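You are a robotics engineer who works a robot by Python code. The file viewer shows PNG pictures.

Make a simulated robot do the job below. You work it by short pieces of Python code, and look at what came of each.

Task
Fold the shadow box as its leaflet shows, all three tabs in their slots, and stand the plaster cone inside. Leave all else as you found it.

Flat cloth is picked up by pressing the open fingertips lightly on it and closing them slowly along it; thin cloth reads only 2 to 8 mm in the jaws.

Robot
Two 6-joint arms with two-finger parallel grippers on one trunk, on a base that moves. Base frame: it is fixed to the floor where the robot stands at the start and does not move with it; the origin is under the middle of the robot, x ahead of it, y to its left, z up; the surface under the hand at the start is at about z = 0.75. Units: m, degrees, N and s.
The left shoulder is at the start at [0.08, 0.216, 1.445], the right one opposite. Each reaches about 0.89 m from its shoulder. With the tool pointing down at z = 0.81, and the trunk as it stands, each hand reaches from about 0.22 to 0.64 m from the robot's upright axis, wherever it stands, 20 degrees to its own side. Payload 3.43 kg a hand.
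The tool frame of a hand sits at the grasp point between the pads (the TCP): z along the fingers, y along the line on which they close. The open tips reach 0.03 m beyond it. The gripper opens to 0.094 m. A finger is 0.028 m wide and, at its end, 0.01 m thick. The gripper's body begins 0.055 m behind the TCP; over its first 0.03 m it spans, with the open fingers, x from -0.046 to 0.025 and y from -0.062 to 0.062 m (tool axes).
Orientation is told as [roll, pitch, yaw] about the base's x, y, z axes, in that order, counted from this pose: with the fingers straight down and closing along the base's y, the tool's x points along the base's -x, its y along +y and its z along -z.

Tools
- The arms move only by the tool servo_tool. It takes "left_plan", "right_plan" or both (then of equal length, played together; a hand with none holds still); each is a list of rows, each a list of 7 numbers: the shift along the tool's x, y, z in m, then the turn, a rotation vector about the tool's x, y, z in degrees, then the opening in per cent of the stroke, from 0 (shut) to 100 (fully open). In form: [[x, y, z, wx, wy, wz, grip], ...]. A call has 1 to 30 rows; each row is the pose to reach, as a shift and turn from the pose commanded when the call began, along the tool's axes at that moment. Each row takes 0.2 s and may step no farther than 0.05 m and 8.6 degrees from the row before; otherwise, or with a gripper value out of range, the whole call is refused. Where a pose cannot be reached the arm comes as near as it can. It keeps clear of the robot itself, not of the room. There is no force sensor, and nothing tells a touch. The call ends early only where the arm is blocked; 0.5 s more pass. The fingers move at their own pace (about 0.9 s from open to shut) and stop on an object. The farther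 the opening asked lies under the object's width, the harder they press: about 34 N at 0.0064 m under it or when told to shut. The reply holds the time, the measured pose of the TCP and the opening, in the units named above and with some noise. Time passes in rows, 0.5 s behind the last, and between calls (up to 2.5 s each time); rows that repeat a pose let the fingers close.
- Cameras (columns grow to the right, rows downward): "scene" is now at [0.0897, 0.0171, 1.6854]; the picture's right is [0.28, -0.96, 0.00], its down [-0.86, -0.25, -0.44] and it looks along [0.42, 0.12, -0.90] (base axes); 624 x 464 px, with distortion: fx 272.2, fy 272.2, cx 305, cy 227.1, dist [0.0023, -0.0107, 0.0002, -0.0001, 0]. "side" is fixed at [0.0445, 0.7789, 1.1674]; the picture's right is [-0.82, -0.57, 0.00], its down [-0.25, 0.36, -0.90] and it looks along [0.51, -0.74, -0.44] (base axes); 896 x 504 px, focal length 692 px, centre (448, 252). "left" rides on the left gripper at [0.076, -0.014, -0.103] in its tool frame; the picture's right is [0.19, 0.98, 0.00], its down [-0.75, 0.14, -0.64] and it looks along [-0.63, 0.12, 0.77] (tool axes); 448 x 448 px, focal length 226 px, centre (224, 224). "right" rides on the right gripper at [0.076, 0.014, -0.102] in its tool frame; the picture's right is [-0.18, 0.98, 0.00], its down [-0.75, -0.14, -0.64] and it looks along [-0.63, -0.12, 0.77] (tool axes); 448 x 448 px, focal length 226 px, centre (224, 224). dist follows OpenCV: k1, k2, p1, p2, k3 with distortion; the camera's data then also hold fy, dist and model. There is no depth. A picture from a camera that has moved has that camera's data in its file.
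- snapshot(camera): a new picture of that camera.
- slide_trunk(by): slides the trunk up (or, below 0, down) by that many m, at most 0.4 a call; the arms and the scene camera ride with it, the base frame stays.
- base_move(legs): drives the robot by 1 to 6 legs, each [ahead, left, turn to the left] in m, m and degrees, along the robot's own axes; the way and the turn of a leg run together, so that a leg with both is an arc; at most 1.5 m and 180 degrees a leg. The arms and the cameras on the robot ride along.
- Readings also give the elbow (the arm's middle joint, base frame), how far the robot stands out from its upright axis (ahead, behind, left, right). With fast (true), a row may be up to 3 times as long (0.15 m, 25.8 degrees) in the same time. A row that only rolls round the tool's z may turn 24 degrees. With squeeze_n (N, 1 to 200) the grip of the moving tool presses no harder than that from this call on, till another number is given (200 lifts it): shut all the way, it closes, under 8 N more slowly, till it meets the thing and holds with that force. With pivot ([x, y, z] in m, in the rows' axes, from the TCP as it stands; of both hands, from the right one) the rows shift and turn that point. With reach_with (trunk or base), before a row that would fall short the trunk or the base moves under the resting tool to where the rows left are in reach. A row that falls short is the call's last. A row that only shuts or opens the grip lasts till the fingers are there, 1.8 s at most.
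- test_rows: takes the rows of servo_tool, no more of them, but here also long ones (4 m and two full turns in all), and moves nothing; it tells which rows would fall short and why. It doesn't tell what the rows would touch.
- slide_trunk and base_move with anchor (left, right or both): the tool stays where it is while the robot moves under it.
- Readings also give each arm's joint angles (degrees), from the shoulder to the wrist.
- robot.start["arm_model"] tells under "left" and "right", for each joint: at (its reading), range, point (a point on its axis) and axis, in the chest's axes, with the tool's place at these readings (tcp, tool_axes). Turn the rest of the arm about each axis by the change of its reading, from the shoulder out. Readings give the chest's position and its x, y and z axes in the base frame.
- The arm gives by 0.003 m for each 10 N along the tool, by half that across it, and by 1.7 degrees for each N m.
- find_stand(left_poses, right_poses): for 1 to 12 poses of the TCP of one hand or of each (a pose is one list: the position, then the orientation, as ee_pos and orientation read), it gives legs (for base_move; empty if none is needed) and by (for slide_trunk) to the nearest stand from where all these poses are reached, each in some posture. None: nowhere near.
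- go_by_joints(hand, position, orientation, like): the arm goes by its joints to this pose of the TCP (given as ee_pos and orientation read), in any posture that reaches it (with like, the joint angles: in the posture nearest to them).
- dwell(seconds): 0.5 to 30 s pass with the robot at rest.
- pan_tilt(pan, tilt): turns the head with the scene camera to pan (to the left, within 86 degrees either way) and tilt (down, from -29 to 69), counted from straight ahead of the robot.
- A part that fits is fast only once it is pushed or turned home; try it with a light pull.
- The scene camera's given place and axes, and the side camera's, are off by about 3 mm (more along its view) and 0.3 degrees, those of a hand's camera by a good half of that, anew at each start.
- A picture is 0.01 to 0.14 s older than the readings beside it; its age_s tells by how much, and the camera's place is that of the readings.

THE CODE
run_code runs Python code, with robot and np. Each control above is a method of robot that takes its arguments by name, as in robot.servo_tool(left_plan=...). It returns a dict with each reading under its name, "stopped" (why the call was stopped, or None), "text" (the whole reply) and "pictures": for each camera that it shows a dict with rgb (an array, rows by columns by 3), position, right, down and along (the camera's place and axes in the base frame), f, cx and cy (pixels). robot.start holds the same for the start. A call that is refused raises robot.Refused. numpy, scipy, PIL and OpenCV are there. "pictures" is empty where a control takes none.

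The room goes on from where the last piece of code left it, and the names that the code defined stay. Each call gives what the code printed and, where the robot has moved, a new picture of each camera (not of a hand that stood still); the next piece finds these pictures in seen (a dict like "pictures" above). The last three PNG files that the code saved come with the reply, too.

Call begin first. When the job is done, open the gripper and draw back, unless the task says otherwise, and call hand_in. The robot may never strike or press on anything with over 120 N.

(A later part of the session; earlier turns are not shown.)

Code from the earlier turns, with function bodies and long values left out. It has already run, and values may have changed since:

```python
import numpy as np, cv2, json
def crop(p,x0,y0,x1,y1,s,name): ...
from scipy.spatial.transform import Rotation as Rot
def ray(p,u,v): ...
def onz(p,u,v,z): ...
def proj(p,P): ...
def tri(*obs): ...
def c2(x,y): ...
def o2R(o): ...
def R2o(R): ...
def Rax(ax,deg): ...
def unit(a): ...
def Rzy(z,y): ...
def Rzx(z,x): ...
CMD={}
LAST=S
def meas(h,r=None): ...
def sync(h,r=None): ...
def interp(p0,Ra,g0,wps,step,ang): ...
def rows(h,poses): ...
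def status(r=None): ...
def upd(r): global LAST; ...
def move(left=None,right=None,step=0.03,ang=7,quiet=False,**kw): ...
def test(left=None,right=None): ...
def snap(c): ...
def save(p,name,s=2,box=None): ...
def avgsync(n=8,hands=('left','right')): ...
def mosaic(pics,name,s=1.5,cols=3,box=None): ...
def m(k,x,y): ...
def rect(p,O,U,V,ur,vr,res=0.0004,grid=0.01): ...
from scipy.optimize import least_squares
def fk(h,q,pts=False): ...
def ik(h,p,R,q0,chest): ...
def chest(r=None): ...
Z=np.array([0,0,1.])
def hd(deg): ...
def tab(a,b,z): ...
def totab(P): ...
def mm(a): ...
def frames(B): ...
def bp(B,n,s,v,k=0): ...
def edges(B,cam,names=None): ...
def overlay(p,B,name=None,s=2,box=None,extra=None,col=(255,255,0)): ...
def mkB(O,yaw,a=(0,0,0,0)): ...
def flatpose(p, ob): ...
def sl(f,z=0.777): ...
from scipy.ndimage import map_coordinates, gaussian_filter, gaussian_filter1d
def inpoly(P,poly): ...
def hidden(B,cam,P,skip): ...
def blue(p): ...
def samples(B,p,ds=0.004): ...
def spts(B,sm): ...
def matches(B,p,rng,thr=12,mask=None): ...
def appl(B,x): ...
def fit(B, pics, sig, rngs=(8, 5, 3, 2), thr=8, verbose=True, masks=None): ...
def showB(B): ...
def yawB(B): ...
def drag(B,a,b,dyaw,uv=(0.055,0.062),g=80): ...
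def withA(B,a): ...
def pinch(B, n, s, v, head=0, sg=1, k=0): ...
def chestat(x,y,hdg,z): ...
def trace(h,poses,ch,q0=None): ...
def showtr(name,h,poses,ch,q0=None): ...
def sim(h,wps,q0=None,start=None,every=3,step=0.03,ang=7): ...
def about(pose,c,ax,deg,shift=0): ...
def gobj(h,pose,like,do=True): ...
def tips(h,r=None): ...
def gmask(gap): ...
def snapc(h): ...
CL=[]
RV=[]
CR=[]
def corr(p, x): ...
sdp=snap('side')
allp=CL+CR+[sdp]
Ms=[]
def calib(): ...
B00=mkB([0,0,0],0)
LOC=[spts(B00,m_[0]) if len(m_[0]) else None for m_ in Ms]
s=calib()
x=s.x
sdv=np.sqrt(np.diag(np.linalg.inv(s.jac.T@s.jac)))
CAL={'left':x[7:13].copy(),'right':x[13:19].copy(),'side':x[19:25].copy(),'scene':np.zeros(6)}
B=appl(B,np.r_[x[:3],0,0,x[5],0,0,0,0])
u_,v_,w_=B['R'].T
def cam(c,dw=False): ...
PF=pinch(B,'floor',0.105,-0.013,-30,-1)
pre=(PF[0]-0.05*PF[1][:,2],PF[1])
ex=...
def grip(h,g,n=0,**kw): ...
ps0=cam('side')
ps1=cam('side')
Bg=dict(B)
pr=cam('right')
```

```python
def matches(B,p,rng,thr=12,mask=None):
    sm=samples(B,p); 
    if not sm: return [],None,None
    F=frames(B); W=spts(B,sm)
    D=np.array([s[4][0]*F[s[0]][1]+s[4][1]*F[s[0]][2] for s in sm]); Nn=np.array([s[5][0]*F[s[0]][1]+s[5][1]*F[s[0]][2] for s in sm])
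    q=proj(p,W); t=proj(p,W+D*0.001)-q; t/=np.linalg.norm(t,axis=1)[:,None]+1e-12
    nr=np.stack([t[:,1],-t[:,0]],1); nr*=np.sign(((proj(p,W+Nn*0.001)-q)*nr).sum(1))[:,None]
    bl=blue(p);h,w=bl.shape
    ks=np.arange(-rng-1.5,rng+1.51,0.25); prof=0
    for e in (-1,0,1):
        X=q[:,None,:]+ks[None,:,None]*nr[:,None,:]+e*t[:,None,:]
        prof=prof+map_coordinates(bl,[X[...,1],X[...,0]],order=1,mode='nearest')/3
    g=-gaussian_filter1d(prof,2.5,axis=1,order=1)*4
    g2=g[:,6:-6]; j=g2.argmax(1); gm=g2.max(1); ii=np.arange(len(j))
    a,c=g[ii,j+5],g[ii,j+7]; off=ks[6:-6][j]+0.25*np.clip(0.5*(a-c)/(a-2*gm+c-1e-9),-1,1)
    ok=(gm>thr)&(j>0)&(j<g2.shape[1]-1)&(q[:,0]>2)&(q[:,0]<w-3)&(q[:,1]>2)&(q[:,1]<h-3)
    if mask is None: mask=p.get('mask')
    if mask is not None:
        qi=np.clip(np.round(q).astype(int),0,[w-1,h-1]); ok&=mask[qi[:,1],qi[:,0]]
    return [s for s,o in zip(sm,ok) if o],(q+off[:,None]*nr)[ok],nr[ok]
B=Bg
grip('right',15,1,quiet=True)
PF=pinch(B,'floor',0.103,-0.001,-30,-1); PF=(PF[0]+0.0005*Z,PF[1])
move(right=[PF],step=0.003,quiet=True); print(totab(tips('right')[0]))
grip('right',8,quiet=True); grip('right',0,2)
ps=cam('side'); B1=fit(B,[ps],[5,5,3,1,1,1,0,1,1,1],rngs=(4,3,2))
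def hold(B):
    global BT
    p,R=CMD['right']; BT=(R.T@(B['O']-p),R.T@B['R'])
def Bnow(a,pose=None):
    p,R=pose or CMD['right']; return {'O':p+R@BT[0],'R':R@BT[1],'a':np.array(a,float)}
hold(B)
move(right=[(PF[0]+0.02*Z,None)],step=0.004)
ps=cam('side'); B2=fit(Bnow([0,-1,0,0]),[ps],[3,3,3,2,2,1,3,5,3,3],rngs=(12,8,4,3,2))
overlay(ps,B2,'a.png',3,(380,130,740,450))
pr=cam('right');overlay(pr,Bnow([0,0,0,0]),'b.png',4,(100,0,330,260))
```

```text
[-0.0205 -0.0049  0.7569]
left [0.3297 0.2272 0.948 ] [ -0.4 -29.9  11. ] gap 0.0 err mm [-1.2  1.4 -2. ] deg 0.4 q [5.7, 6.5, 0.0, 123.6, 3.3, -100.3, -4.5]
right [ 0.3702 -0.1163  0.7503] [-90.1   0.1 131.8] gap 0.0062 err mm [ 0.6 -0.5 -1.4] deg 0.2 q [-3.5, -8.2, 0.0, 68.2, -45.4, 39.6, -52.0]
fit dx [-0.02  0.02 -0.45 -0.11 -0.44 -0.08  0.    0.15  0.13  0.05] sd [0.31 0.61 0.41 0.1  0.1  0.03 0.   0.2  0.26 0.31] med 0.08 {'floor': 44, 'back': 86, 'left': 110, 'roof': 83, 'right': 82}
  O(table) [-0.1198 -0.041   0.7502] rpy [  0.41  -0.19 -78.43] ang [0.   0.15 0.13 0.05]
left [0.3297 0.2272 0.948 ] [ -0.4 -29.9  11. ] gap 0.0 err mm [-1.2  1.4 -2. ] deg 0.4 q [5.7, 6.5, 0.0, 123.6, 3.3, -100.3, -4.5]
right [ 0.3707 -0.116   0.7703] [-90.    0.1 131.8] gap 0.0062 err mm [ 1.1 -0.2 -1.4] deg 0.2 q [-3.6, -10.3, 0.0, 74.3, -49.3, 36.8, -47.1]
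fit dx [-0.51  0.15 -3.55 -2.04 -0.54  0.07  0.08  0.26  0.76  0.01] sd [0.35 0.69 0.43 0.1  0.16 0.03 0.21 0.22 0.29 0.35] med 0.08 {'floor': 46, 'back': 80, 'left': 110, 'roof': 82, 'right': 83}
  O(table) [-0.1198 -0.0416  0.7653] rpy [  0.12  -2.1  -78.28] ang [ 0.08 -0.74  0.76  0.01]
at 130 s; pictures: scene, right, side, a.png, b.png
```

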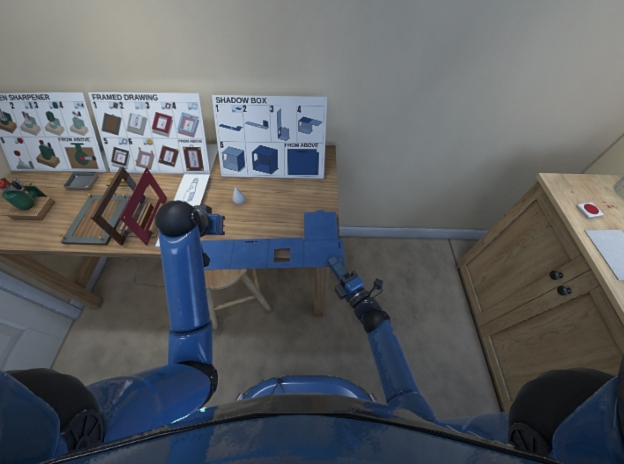

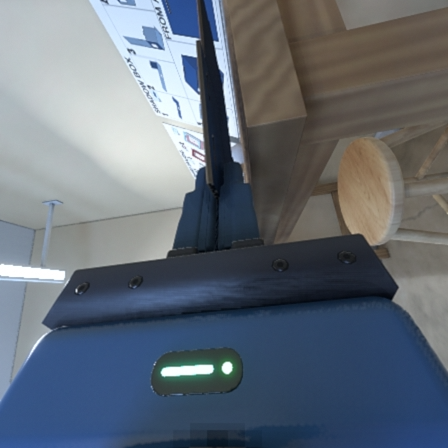

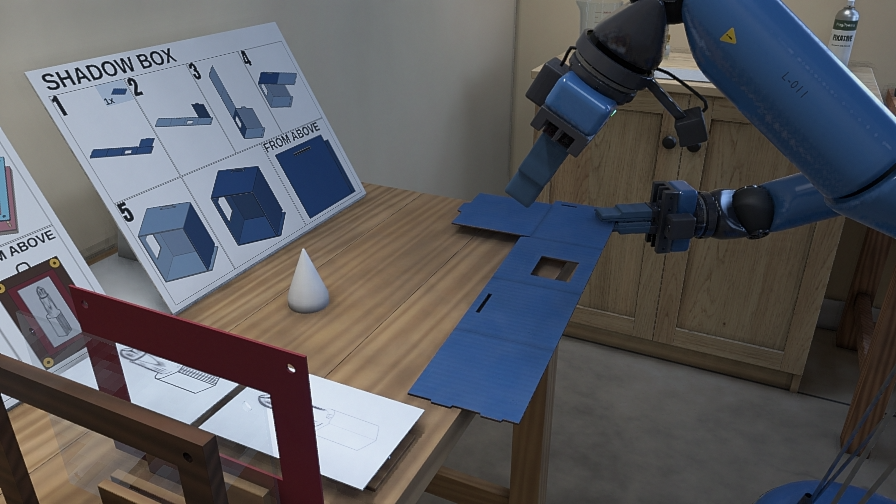

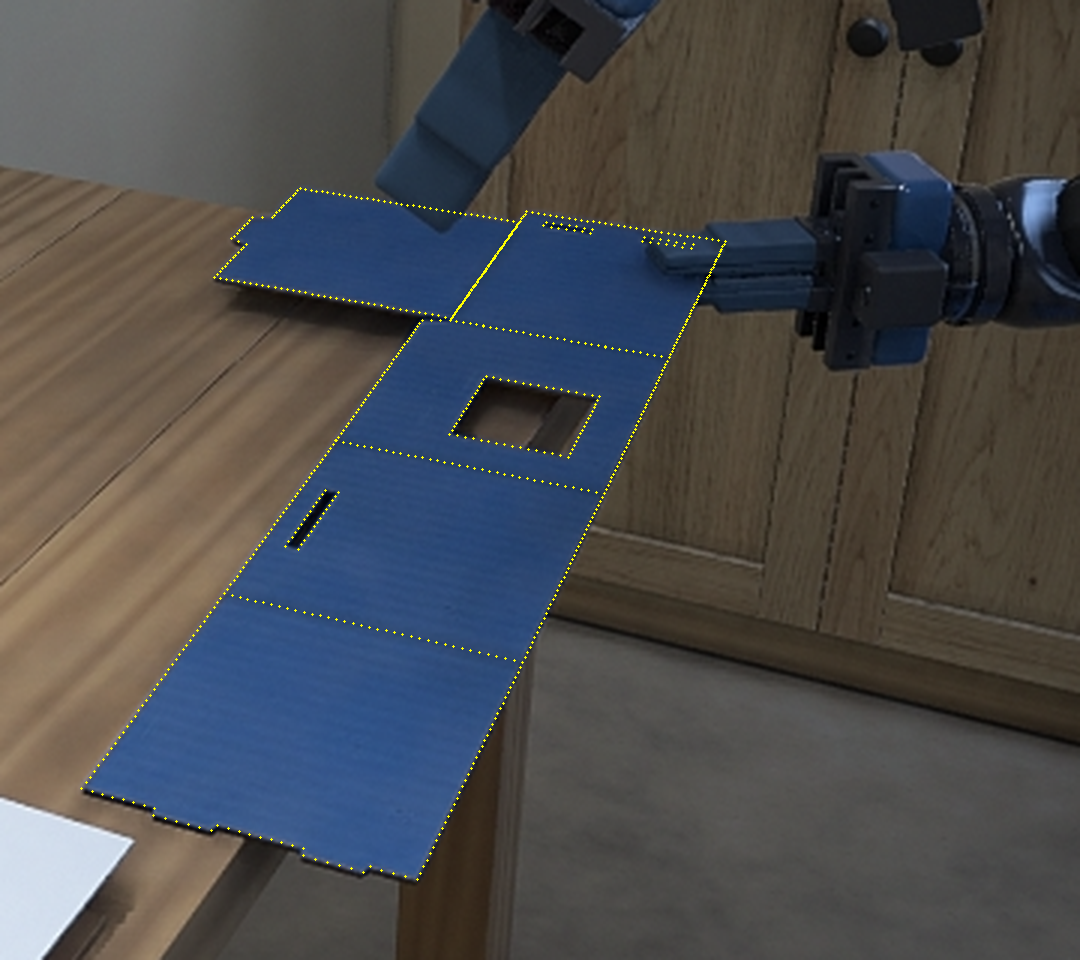

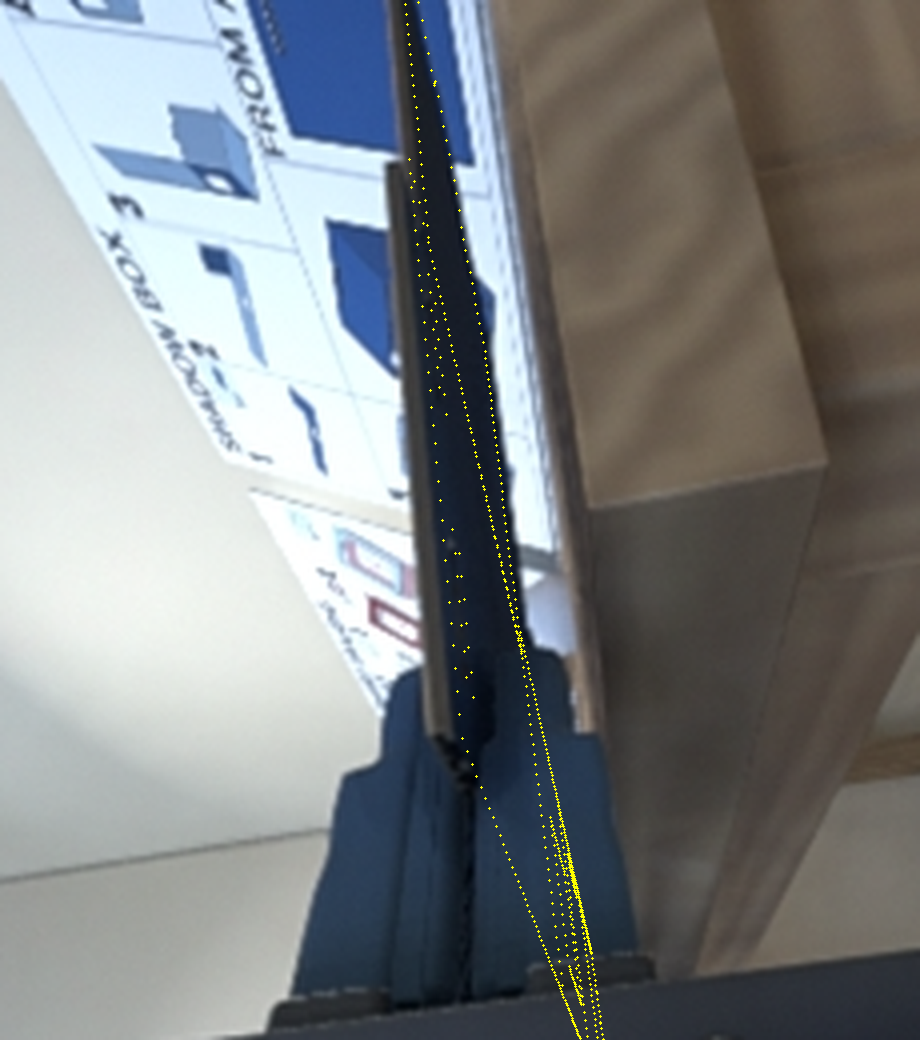

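```python
def gam(p,g=0.55):
    q=dict(p); q['rgb']=(255*(p['rgb']/255.)**g).astype(np.uint8); return q
mosaic([gam(pr)],'a.png',10,1,(165,145,275,265))
mosaic([gam(ps)],'b.png',10,1,(580,180,690,260))
move(right=[PF],step=0.004)
r=robot.dwell(seconds=1);upd(r);print(r['right_finger_gap'])
r=grip('right',0,5); print(r['text'])
```

```text
left [0.3297 0.2272 0.948 ] [ -0.4 -29.9  11. ] gap 0.0 err mm [-1.2  1.4 -2. ] deg 0.4 q [5.7, 6.5, 0.0, 123.6, 3.3, -100.3, -4.5]
right [ 0.3691 -0.1161  0.7511] [-90.1   0.  131.8] gap 0.0062 err mm [-0.5 -0.3 -0.6] deg 0.2 q [-3.5, -8.2, 0.0, 68.1, -45.3, 39.7, -52.1]
0.0062
left [0.3296 0.2272 0.948 ] [ -0.4 -29.9  11. ] gap 0.0 err mm [-1.3  1.4 -2. ] deg 0.4 q [5.7, 6.5, 0.0, 123.6, 3.3, -100.3, -4.5]
right [ 0.3692 -0.1161  0.7511] [-90.1   0.1 131.8] gap 0.0062 err mm [-0.4 -0.3 -0.6] deg 0.2 q [-3.5, -8.2, 0.0, 68.1, -45.4, 39.6, -52.0]
clock: 133.4
left_ee_pos: [0.3296, 0.2272, 0.948]
left_orientation: [-0.4, -29.9, 11.0]
left_finger_gap: 0.0
left_joint angles: [5.7, 6.5, 0.0, 123.6, 3.3, -100.3, -4.5]
left_elbow: [-0.0268, 0.1313, 0.9487]
right_ee_pos: [0.3692, -0.1161, 0.7511]
right_orientation: [-90.1, 0.1, 131.8]
right_finger_gap: 0.0062
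right_joint angles: [-3.5, -8.2, 0.0, 68.1, -45.4, 39.6, -52.0]
right_elbow: [-0.0298, -0.318, 0.9418]
right joints allow a turn about the tool's z of: [220.0, -120.0]
trunk travel left (down, up): [-0.636, 0.204]
robot x, y, heading: [-0.1382, -0.1184, 11.3]
stands out: [0.552, 0.392, 0.377, 0.378]
chest position: [-0.1366, -0.1189, 1.3064]
chest axes: [[0.9808, 0.1949, 0.0], [-0.1949, 0.9808, -0.0001], [0.0, 0.0001, 1.0]]
head pan, tilt: [0.1, 54.9]
at 133 s; pictures: scene, right, side, a.png, b.png
```

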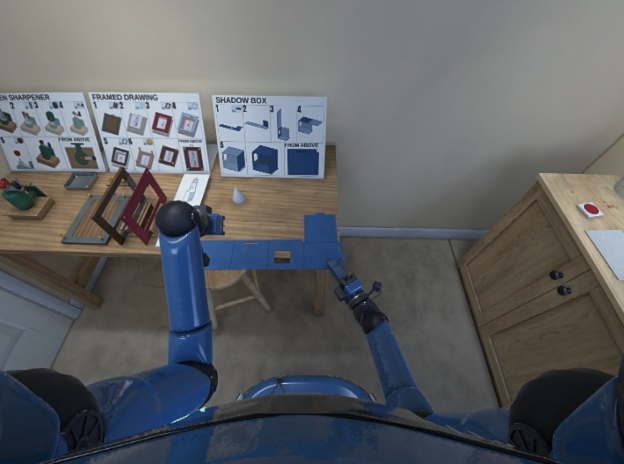

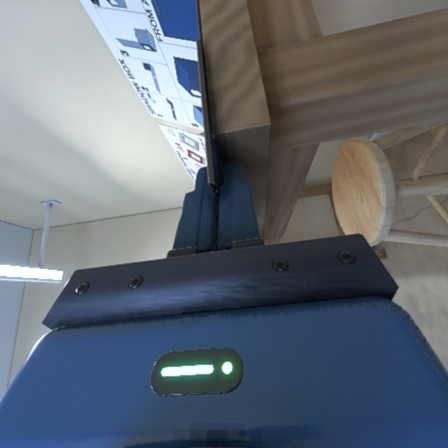

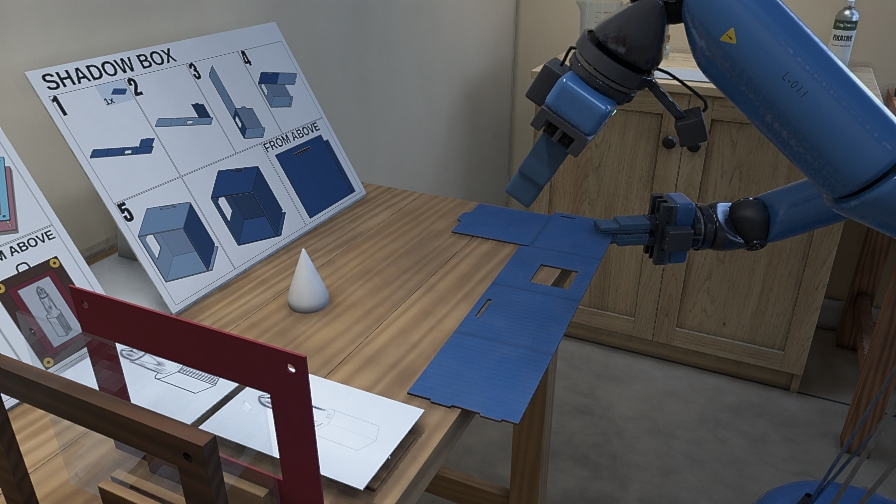

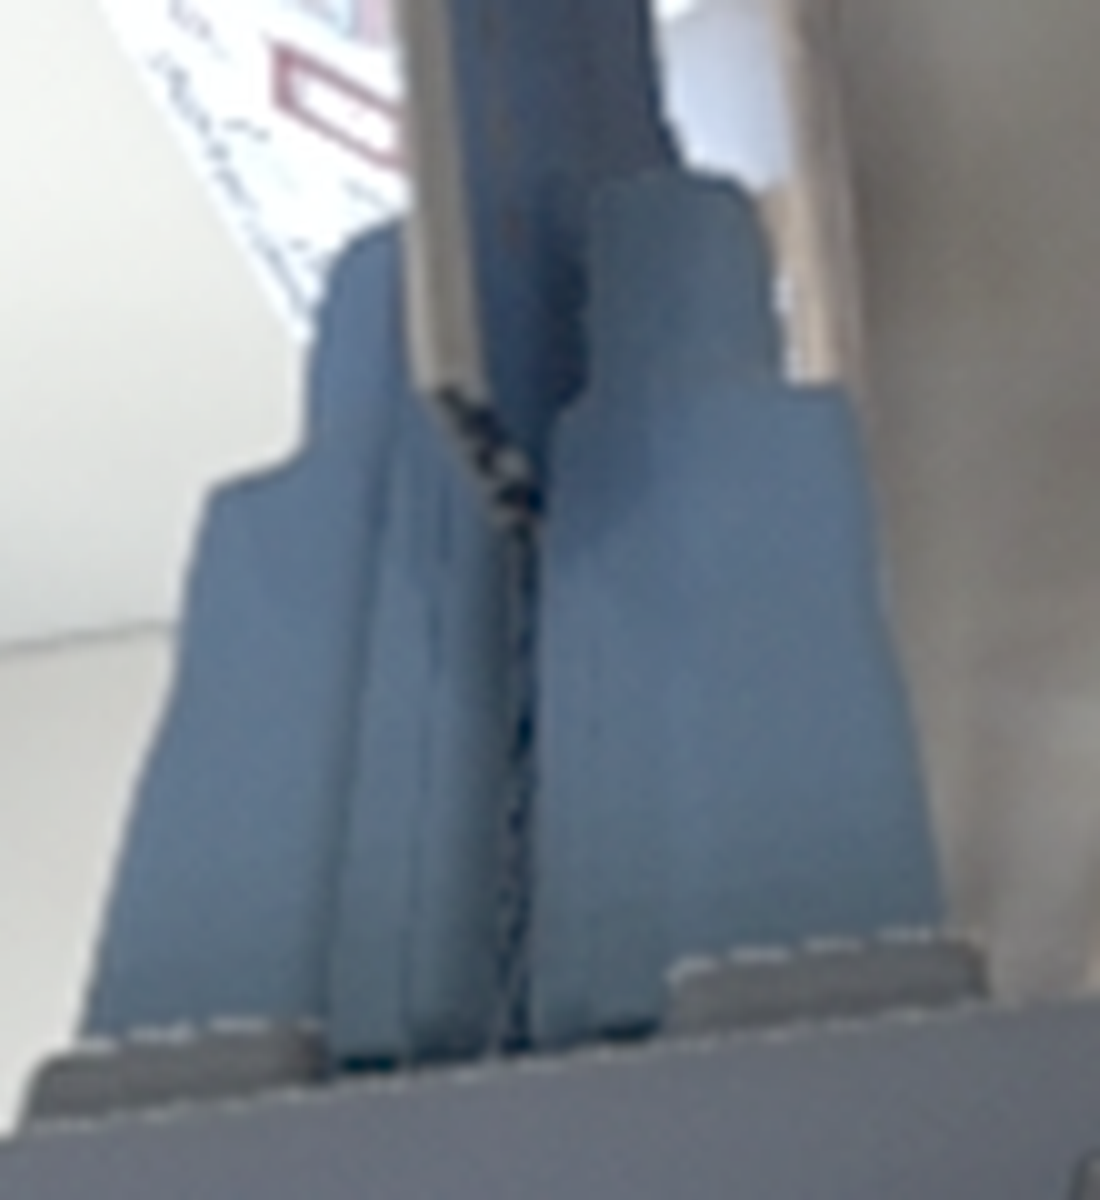

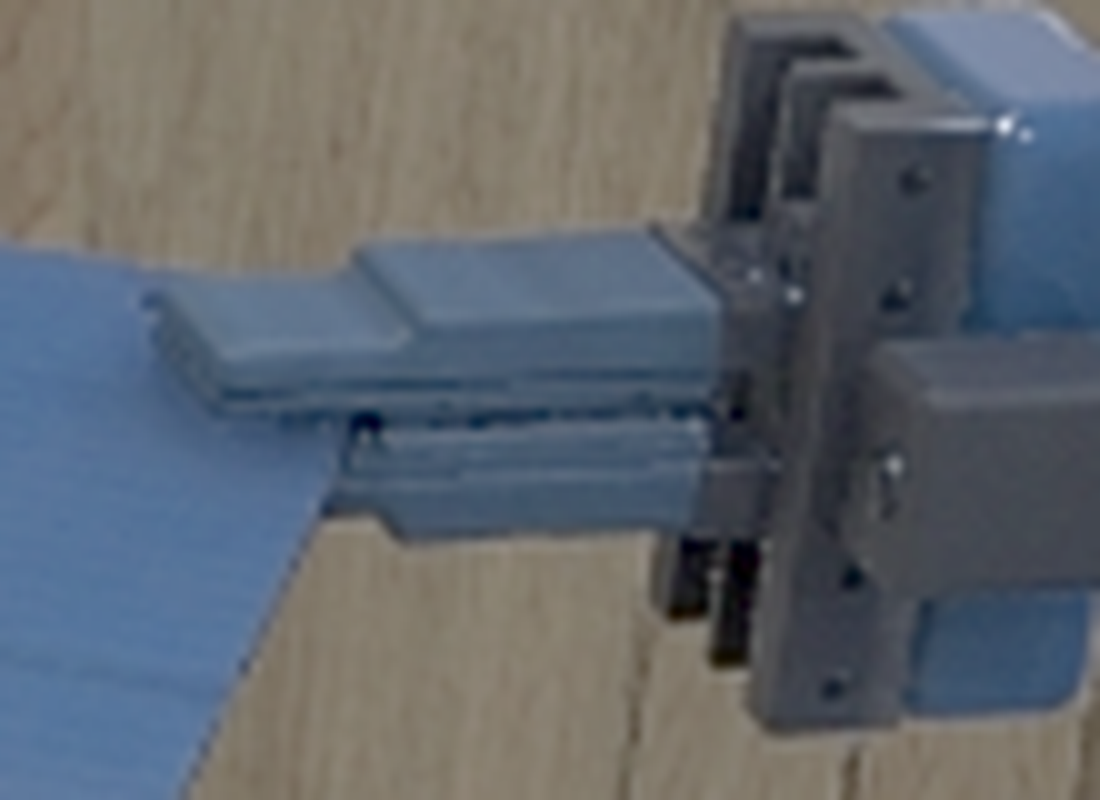

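```python
grip('right',15,1,quiet=True)
ps=cam('side'); B=fit(B,[ps],[5,5,0,0,0,1,0,0,0,0],rngs=(4,3,2)); u_,v_,w_=B['R'].T
PF=pinch(B,'floor',0.107,-0.0125,-25,-1); PF=(PF[0]+0.0005*Z,PF[1])
move(right=[PF],step=0.003,ang=2,quiet=True); print(totab(tips('right')[0]))
grip('right',9,quiet=True); grip('right',0,2)
hold(B)
move(right=[(PF[0]+0.025*Z,None)],step=0.004)
ps=cam('side'); B2=fit(Bnow([0,-1,0,0]),[ps],[3,3,3,2,2,1,3,5,3,3],rngs=(12,8,4,3,2))
overlay(ps,B2,'a.png',3,(380,130,740,450))
pr=cam('right');overlay(gam(pr),None,'b.png',4,(100,0,330,260))
```

```text
fit dx [-0.61  1.2   0.    0.    0.    0.05  0.    0.    0.    0.  ] sd [0.11 0.22 0.   0.   0.   0.02 0.   0.   0.   0.  ] med 0.12 {'floor': 38, 'back': 86, 'left': 110, 'roof': 82, 'right': 82}
  O(table) [-0.1209 -0.0415  0.7512] rpy [  0.    0.  -78.3] ang [0. 0. 0. 0.]
[-0.0137 -0.0174  0.7578]
left [0.3296 0.2272 0.948 ] [ -0.4 -29.9  11. ] gap 0.0 err mm [-1.3  1.4 -2. ] deg 0.4 q [5.7, 6.5, 0.0, 123.6, 3.3, -100.3, -4.5]
right [ 0.3577 -0.1222  0.7512] [-90.    0.1 126.8] gap 0.0018 err mm [-0.9 -1.3 -0.5] deg 0.1 q [-7.2, -11.2, 0.0, 70.9, -33.2, 35.0, -61.8]
left [0.3297 0.2272 0.948 ] [ -0.4 -29.9  11. ] gap 0.0 err mm [-1.2  1.4 -2. ] deg 0.4 q [5.7, 6.5, 0.0, 123.6, 3.3, -100.3, -4.5]
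right [ 0.3596 -0.1213  0.7759] [-89.8   0.1 126.8] gap 0.0018 err mm [ 1.  -0.4 -0.8] deg 0.2 q [-7.3, -13.7, 0.0, 78.6, -37.9, 30.6, -56.4]
fit dx [ 0.49 -0.57 -1.12 -0.28  0.19  0.01  0.05 -2.56 -0.08  0.25] sd [0.36 0.71 0.42 0.1  0.16 0.03 0.22 0.23 0.29 0.36] med 0.09 {'floor': 50, 'back': 77, 'left': 110, 'roof': 82, 'right': 83}
  O(table) [-0.1202 -0.0411  0.775 ] rpy [ -0.25  -0.24 -78.29] ang [ 0.05 -3.56 -0.08  0.25]
at 140 s; pictures: scene, right, side, a.png, b.png
```

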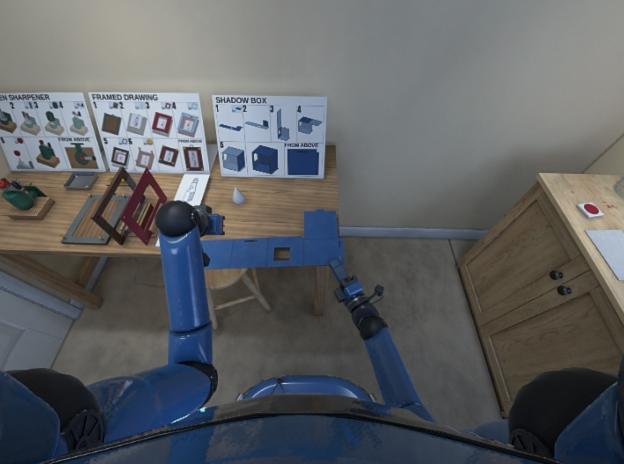

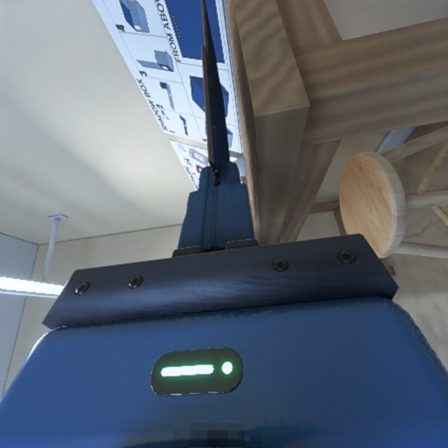

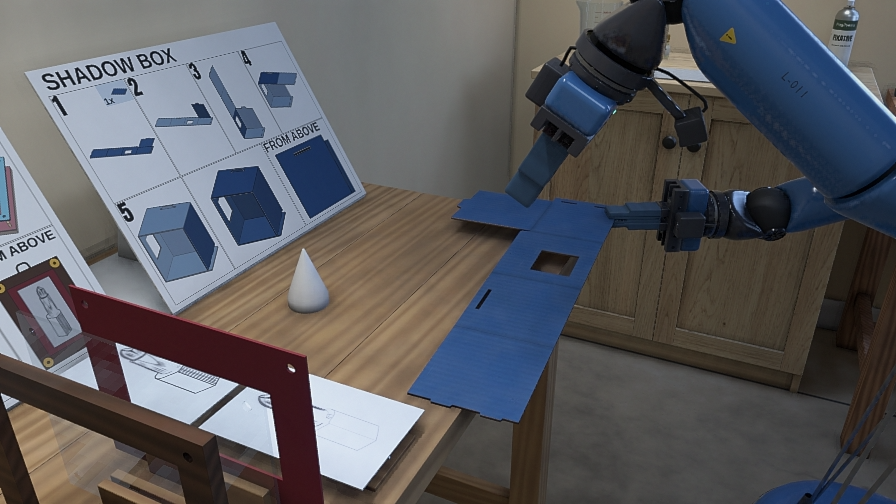

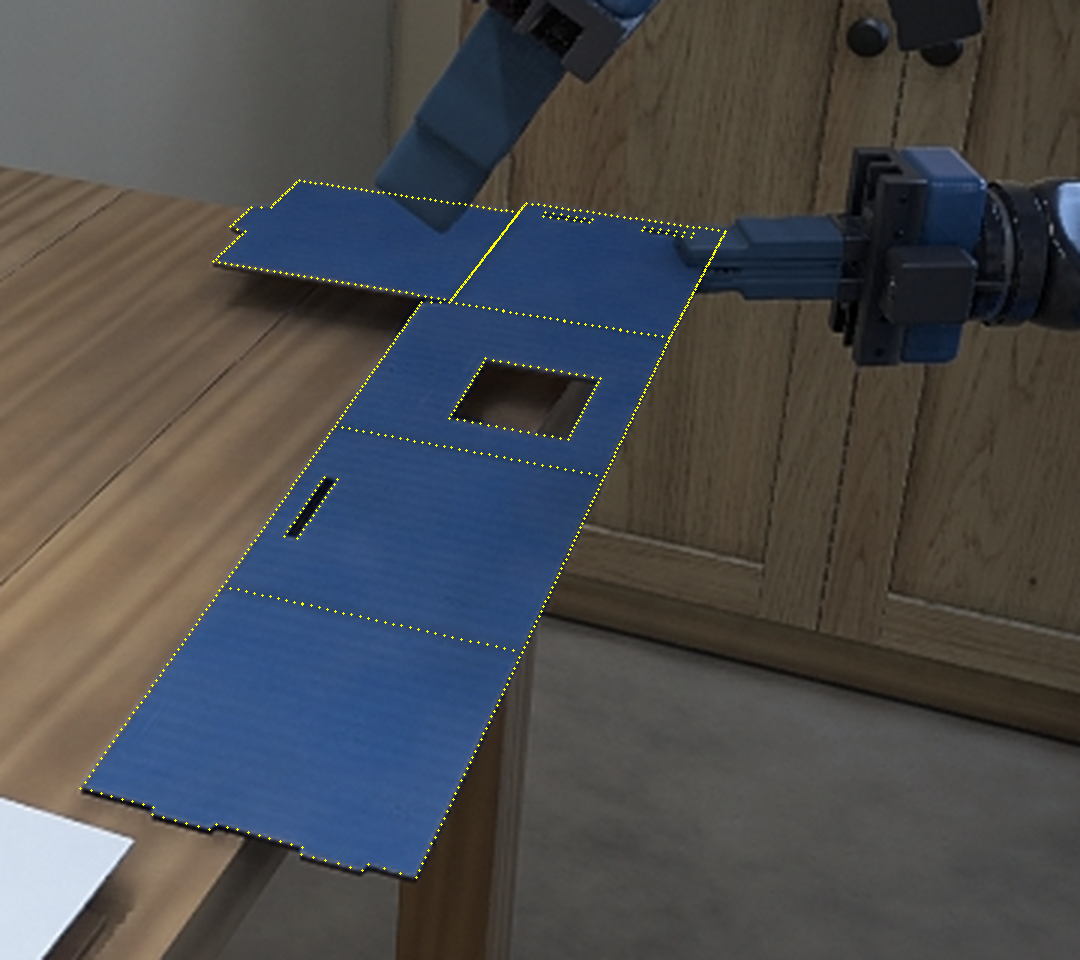

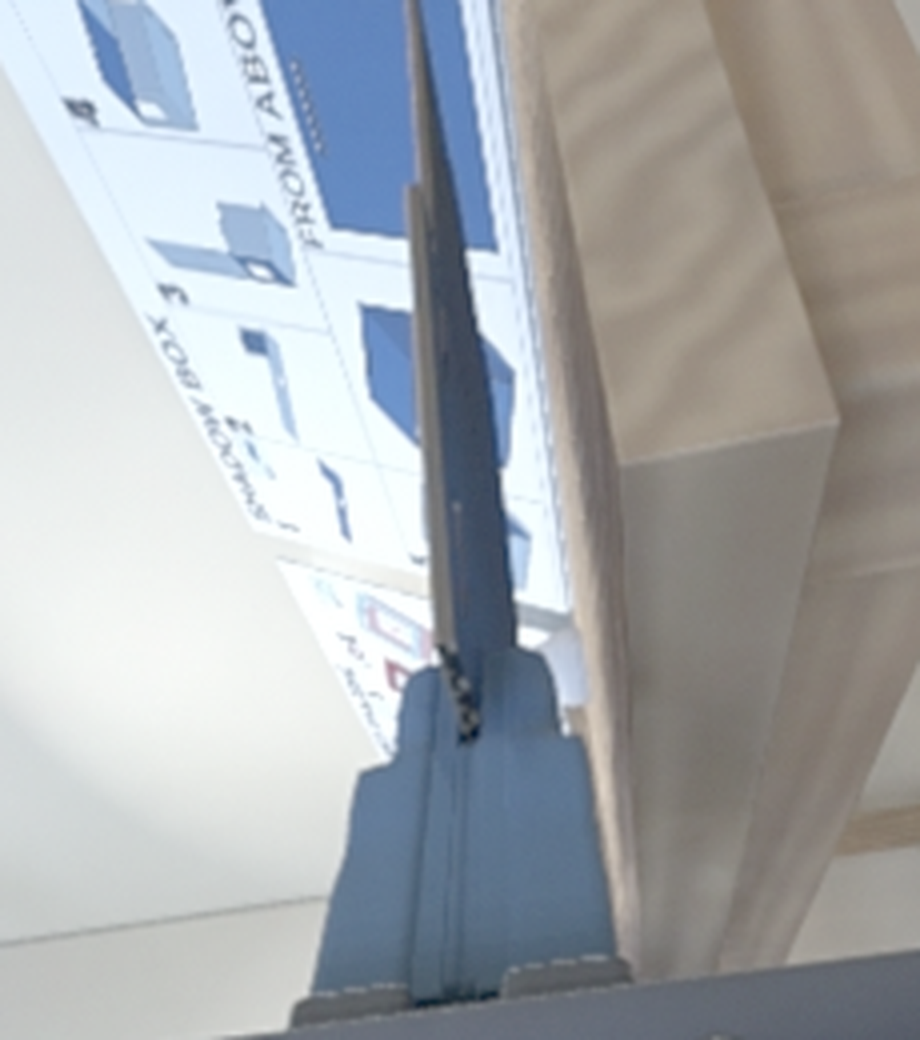

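```python
move(right=[PF],step=0.005,quiet=True)
cr=bp(B,'floor',0.06,0.1)
def tiltpose(d): return about(PF,cr,u_,-d,Z*(0.0155*np.sin(np.radians(d))))
q=sim('right',[tiltpose(d) for d in np.arange(2.5,100.1,2.5)],every=4)
move(right=[tiltpose(d) for d in np.arange(2,40.1,2)])
ps=cam('side'); B2=fit(Bnow([36,-1,0,0]),[ps],[3,3,3,2,2,1,5,5,3,3],rngs=(12,8,4,3,2))
overlay(ps,B2,'a.png',3,(380,100,740,450))
```

```text
right err 0.0 max step 15.5 [[-7, -15, 86, -62, 21, -28], [-7, -16, 97, -116, 21, 30], [-6, -15, 104, -143, 34, 61], [-6, -10, 109, -152, 50, 75], [-5, -4, 109, -156, 66, 84], [-5, 4, 107, -157, 80, 90], [-4, 12, 101, -156, 91, 94], [-4, 20, 91, -155, 99, 98], [-3, 29, 79, -154, 104, 100], [-3, 38, 62, -153, 106, 101]]
left [0.3296 0.2272 0.948 ] [ -0.4 -29.9  11. ] gap 0.0 err mm [-1.3  1.4 -2. ] deg 0.4 q [5.7, 6.5, 0.0, 123.6, 3.3, -100.3, -4.5]
right [ 0.3849 -0.1152  0.8334] [-53.5 -15.8 121.4] gap 0.0019 err mm [ 0.2  0.3 -0.5] deg 0.7 q [-5.7, -10.4, 0.0, 108.6, -152.0, 49.7, 74.9]
fit dx [ 1.71  0.68  0.92  0.52 -1.17 -0.11 -2.55 -0.64  0.33  0.42] sd [0.79 1.45 0.82 0.08 0.09 0.07 0.13 0.16 0.18 0.17] med 0.11 {'floor': 47, 'back': 87, 'left': 108, 'roof': 71, 'right': 82}
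  O(table) [-0.1221 -0.0169  0.8258] rpy [-38.75   0.27 -78.4 ] ang [33.45 -1.64  0.33  0.42]
at 146 s; pictures: scene, right, side, a.png
```

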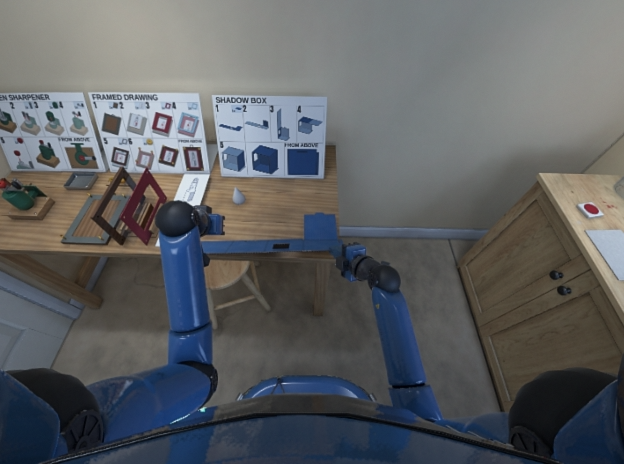

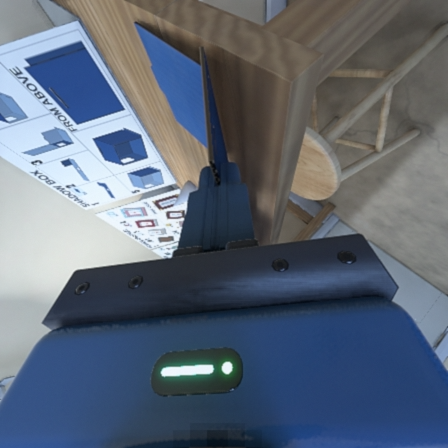

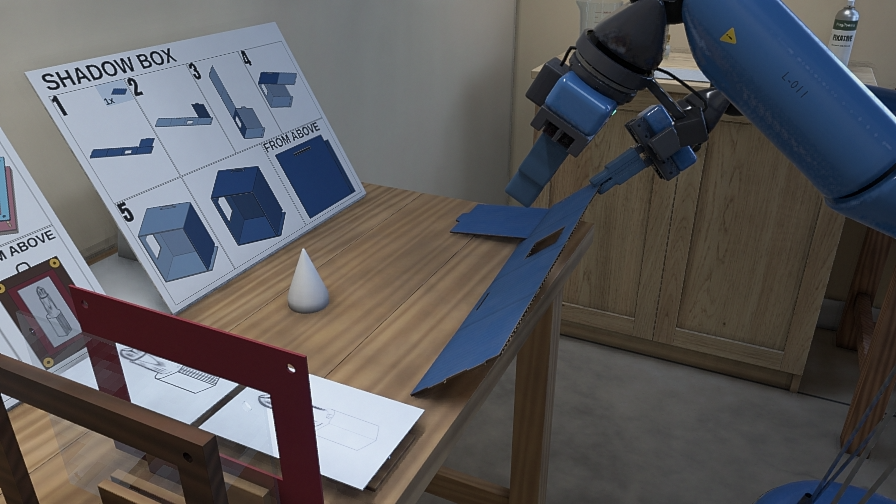

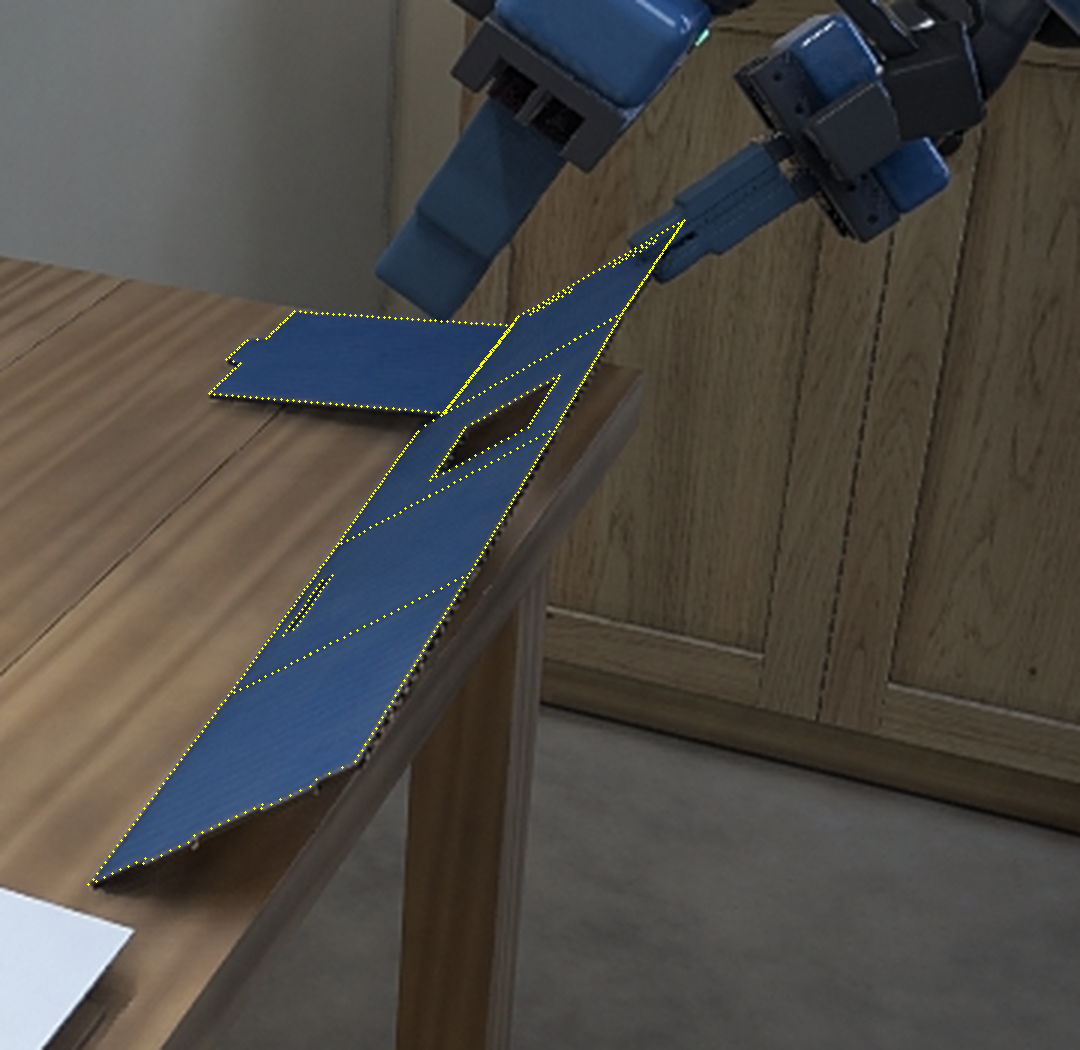

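```python
move(right=[tiltpose(d) for d in np.arange(42.5,95.1,2.5)])
ps=cam('side'); B2=fit(Bnow([87,-1,0,0]),[ps],[3,3,3,2,2,1,5,5,3,3],rngs=(12,8,4,3,2))
overlay(ps,B2,'a.png',2.5,(380,100,740,450))
move(right=[tiltpose(d) for d in np.arange(92.5,49.9,-2.5)])
ps=cam('side'); 
def bestfit(Bs,pics,sig,rngs=(8,5,3,2)):
    best=None
    for Bg in Bs:
        try: Bf=fit(Bg,pics,sig,rngs=rngs,verbose=False)
        except Exception as e: continue
        n=sum(len(matches(Bf,p,1,8)[0]) for p in pics)
        if best is None or n>best[0]: best=(n,Bf)
    print('n',best[0],end=' '); showB(best[1]); return best[1]
B2=bestfit([Bnow([b,-1,0,0]) for b in (45,55,65,75,85)],[ps],[3,3,3,2,2,1,8,5,3,3],rngs=(10,6,3,2))
overlay(ps,B2,'b.png',2.5,(380,100,740,450))
```

```text
left [0.33   0.2273 0.9478] [ -0.4 -29.9  11. ] gap 0.0 err mm [-0.9  1.5 -2.2] deg 0.4 q [5.7, 6.5, 0.0, 123.6, 3.3, -100.3, -4.5]
right [ 0.4769 -0.0956  0.878 ] [  5.2 -25.   99.7] gap 0.0018 err mm [-2.   0.4 -0.7] deg 0.4 q [-3.2, 32.8, 0.0, 71.5, -153.6, 105.9, 100.6]
fit dx [ 1.3  -1.52 -1.86  0.32 -1.07  0.17  0.29 -0.05  0.23  0.2 ] sd [0.86 1.49 0.8  0.09 0.11 0.12 0.23 0.23 0.22 0.23] med 0.14 {'floor': 46, 'back': 75, 'left': 70, 'roof': 82, 'right': 83}
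  O(table) [-0.1232  0.0671  0.8646] rpy [-93.89   0.09 -78.13] ang [87.29 -1.05  0.23  0.2 ]
left [0.3297 0.2272 0.948 ] [ -0.4 -29.9  11. ] gap 0.0 err mm [-1.2  1.4 -2. ] deg 0.4 q [5.7, 6.5, 0.0, 123.6, 3.3, -100.3, -4.5]
right [ 0.3982 -0.1136  0.8497] [-42.9 -18.7 118.5] gap 0.0018 err mm [-0.1 -0.9  0.1] deg 0.2 q [-5.1, -3.8, 0.0, 109.6, -156.0, 66.2, 83.5]
n 382   O(table) [-0.1223 -0.0052  0.8398] rpy [-49.95  -0.12 -78.16] ang [52.73 -0.71  0.13  0.39]
at 155 s; pictures: scene, right, side, a.png, b.png
```

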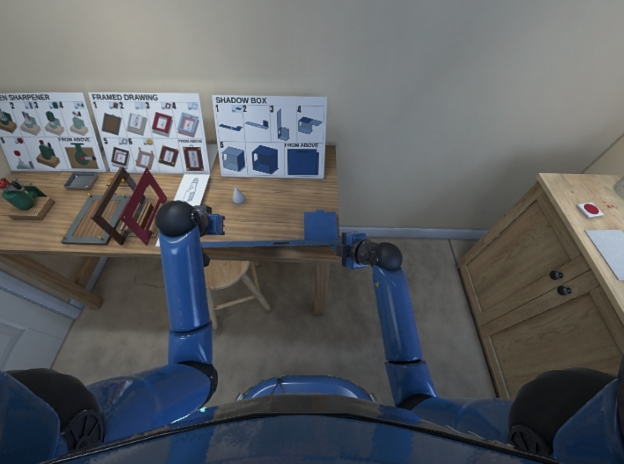

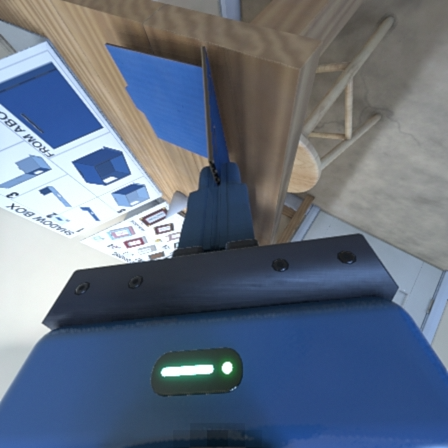

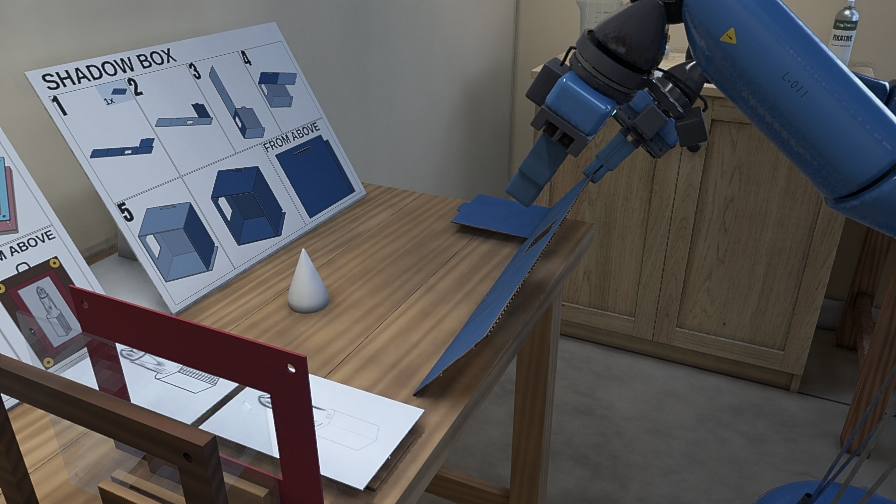

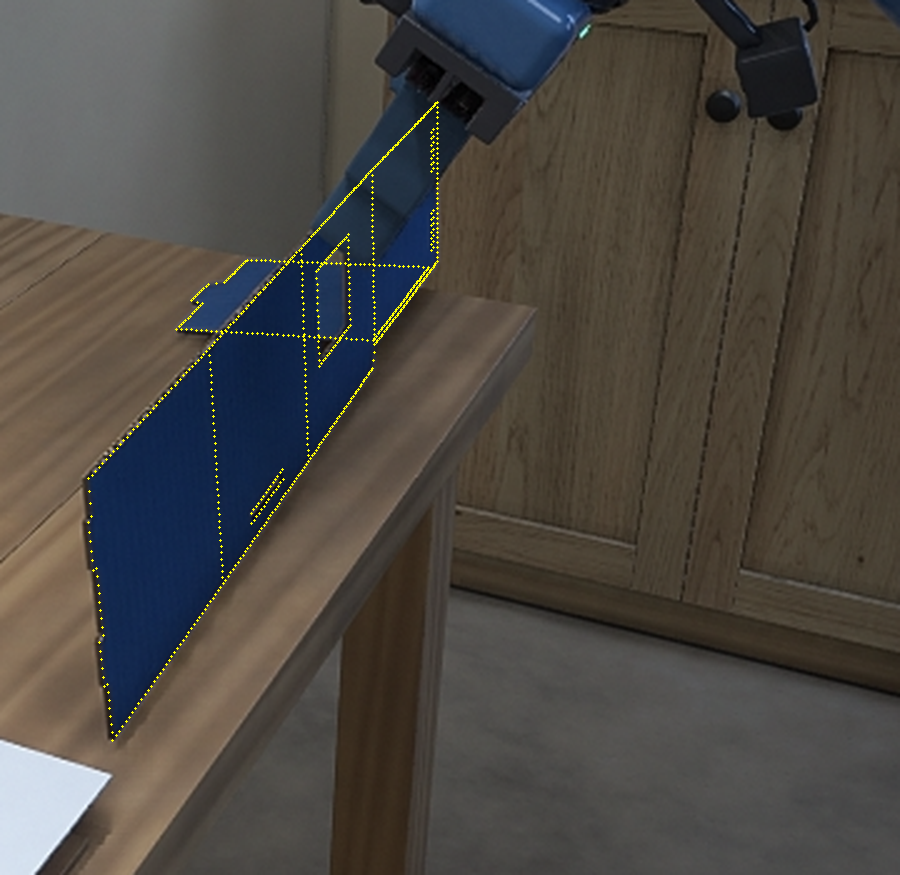

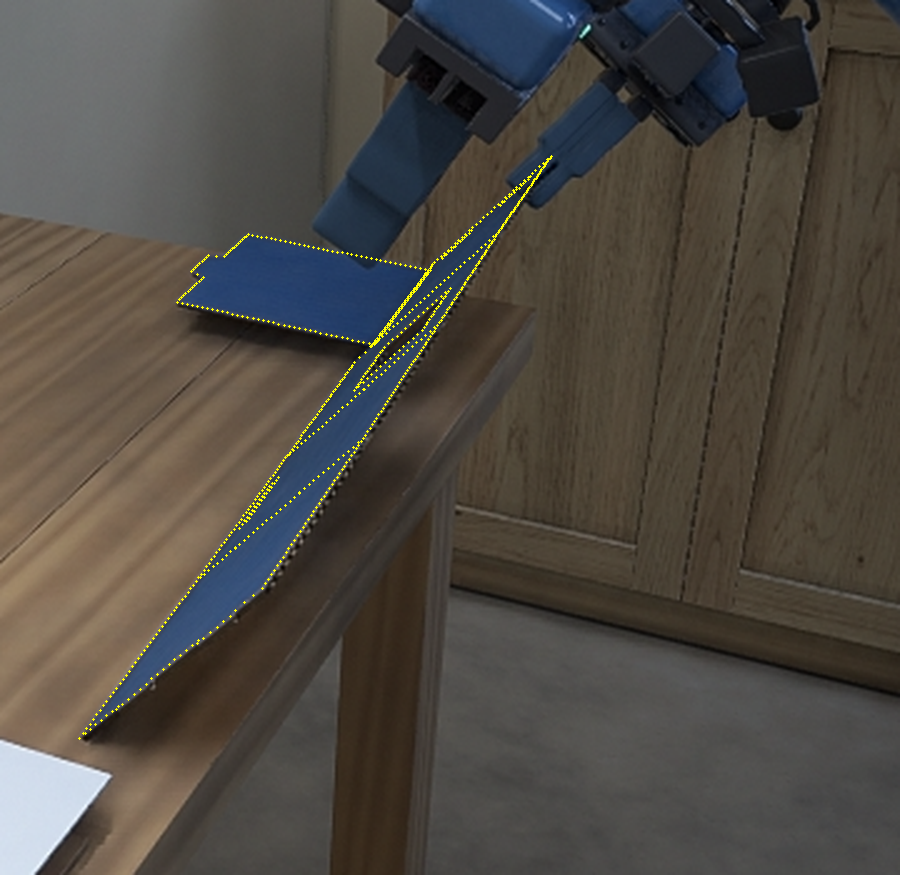

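```python
move(right=[tiltpose(d) for d in np.arange(48,-0.1,-2)])
for i in range(3):
    ps=cam('side'); B2=fit(Bnow([54,0,0,0]),[ps],[3,3,3,2,2,1,8,2,1,1],rngs=(6,3,2))
    upd(robot.dwell(seconds=5))
overlay(ps,B2,'a.png',2.5,(380,100,740,450))
pr=cam('right'); B3=fit(Bnow([54,0,0,0]),[pr],[1,1,1,.3,.3,.3,8,0,0,0],rngs=(6,3,2)); overlay(pr,B3,'b.png',3,(0,0,330,260))
```

```text
left [0.3299 0.2272 0.9479] [ -0.4 -29.9  11. ] gap 0.0 err mm [-1.   1.4 -2.1] deg 0.4 q [5.7, 6.5, 0.0, 123.6, 3.3, -100.3, -4.5]
right [ 0.3589 -0.121   0.7518] [-89.9  -0.2 126.7] gap 0.0018 err mm [ 0.3 -0.1  0.1] deg 0.2 q [-7.3, -11.2, 0.0, 71.1, -33.2, 34.8, -61.6]
fit dx [ 0.67 -0.01  0.08 -0.03  0.24  0.09 -1.13 -0.18  0.3   0.16] sd [0.36 0.76 0.41 0.12 0.16 0.03 0.28 0.24 0.26 0.31] med 0.08 {'floor': 50, 'back': 75, 'left': 111, 'roof': 83, 'right': 82}
  O(table) [-0.1207 -0.0409  0.7515] rpy [ -0.24   0.02 -78.2 ] ang [52.87 -0.18  0.3   0.16]
fit dx [ 0.58 -0.05 -0.07 -0.11  0.21  0.07 -1.1  -0.04  0.28  0.18] sd [0.37 0.78 0.42 0.12 0.16 0.03 0.29 0.24 0.26 0.32] med 0.09 {'floor': 49, 'back': 75, 'left': 111, 'roof': 82, 'right': 82}
  O(table) [-0.1207 -0.041   0.7513] rpy [ -0.23  -0.06 -78.22] ang [52.9  -0.04  0.28  0.18]
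fit dx [ 0.54 -0.06 -0.07 -0.1   0.22  0.07 -1.12 -0.05  0.3   0.15] sd [0.37 0.77 0.42 0.12 0.16 0.03 0.28 0.24 0.26 0.31] med 0.09 {'floor': 49, 'back': 75, 'left': 111, 'roof': 83, 'right': 82}
  O(table) [-0.1207 -0.041   0.7513] rpy [ -0.23  -0.05 -78.22] ang [52.88 -0.05  0.3   0.15]
fit dx [ 4.17  1.54  0.75 -0.12 -0.21 -0.08 -1.86  0.    0.    0.  ] sd [1.24 1.03 0.34 0.17 0.24 0.16 0.37 0.   0.   0.  ] med 0.07 {'floor': 5, 'back': 73}
  O(table) [-0.1218 -0.037   0.7516] rpy [  0.18  -0.16 -78.38] ang [52.14  0.    0.    0.  ]
at 175 s; pictures: scene, right, side, a.png, b.png
```

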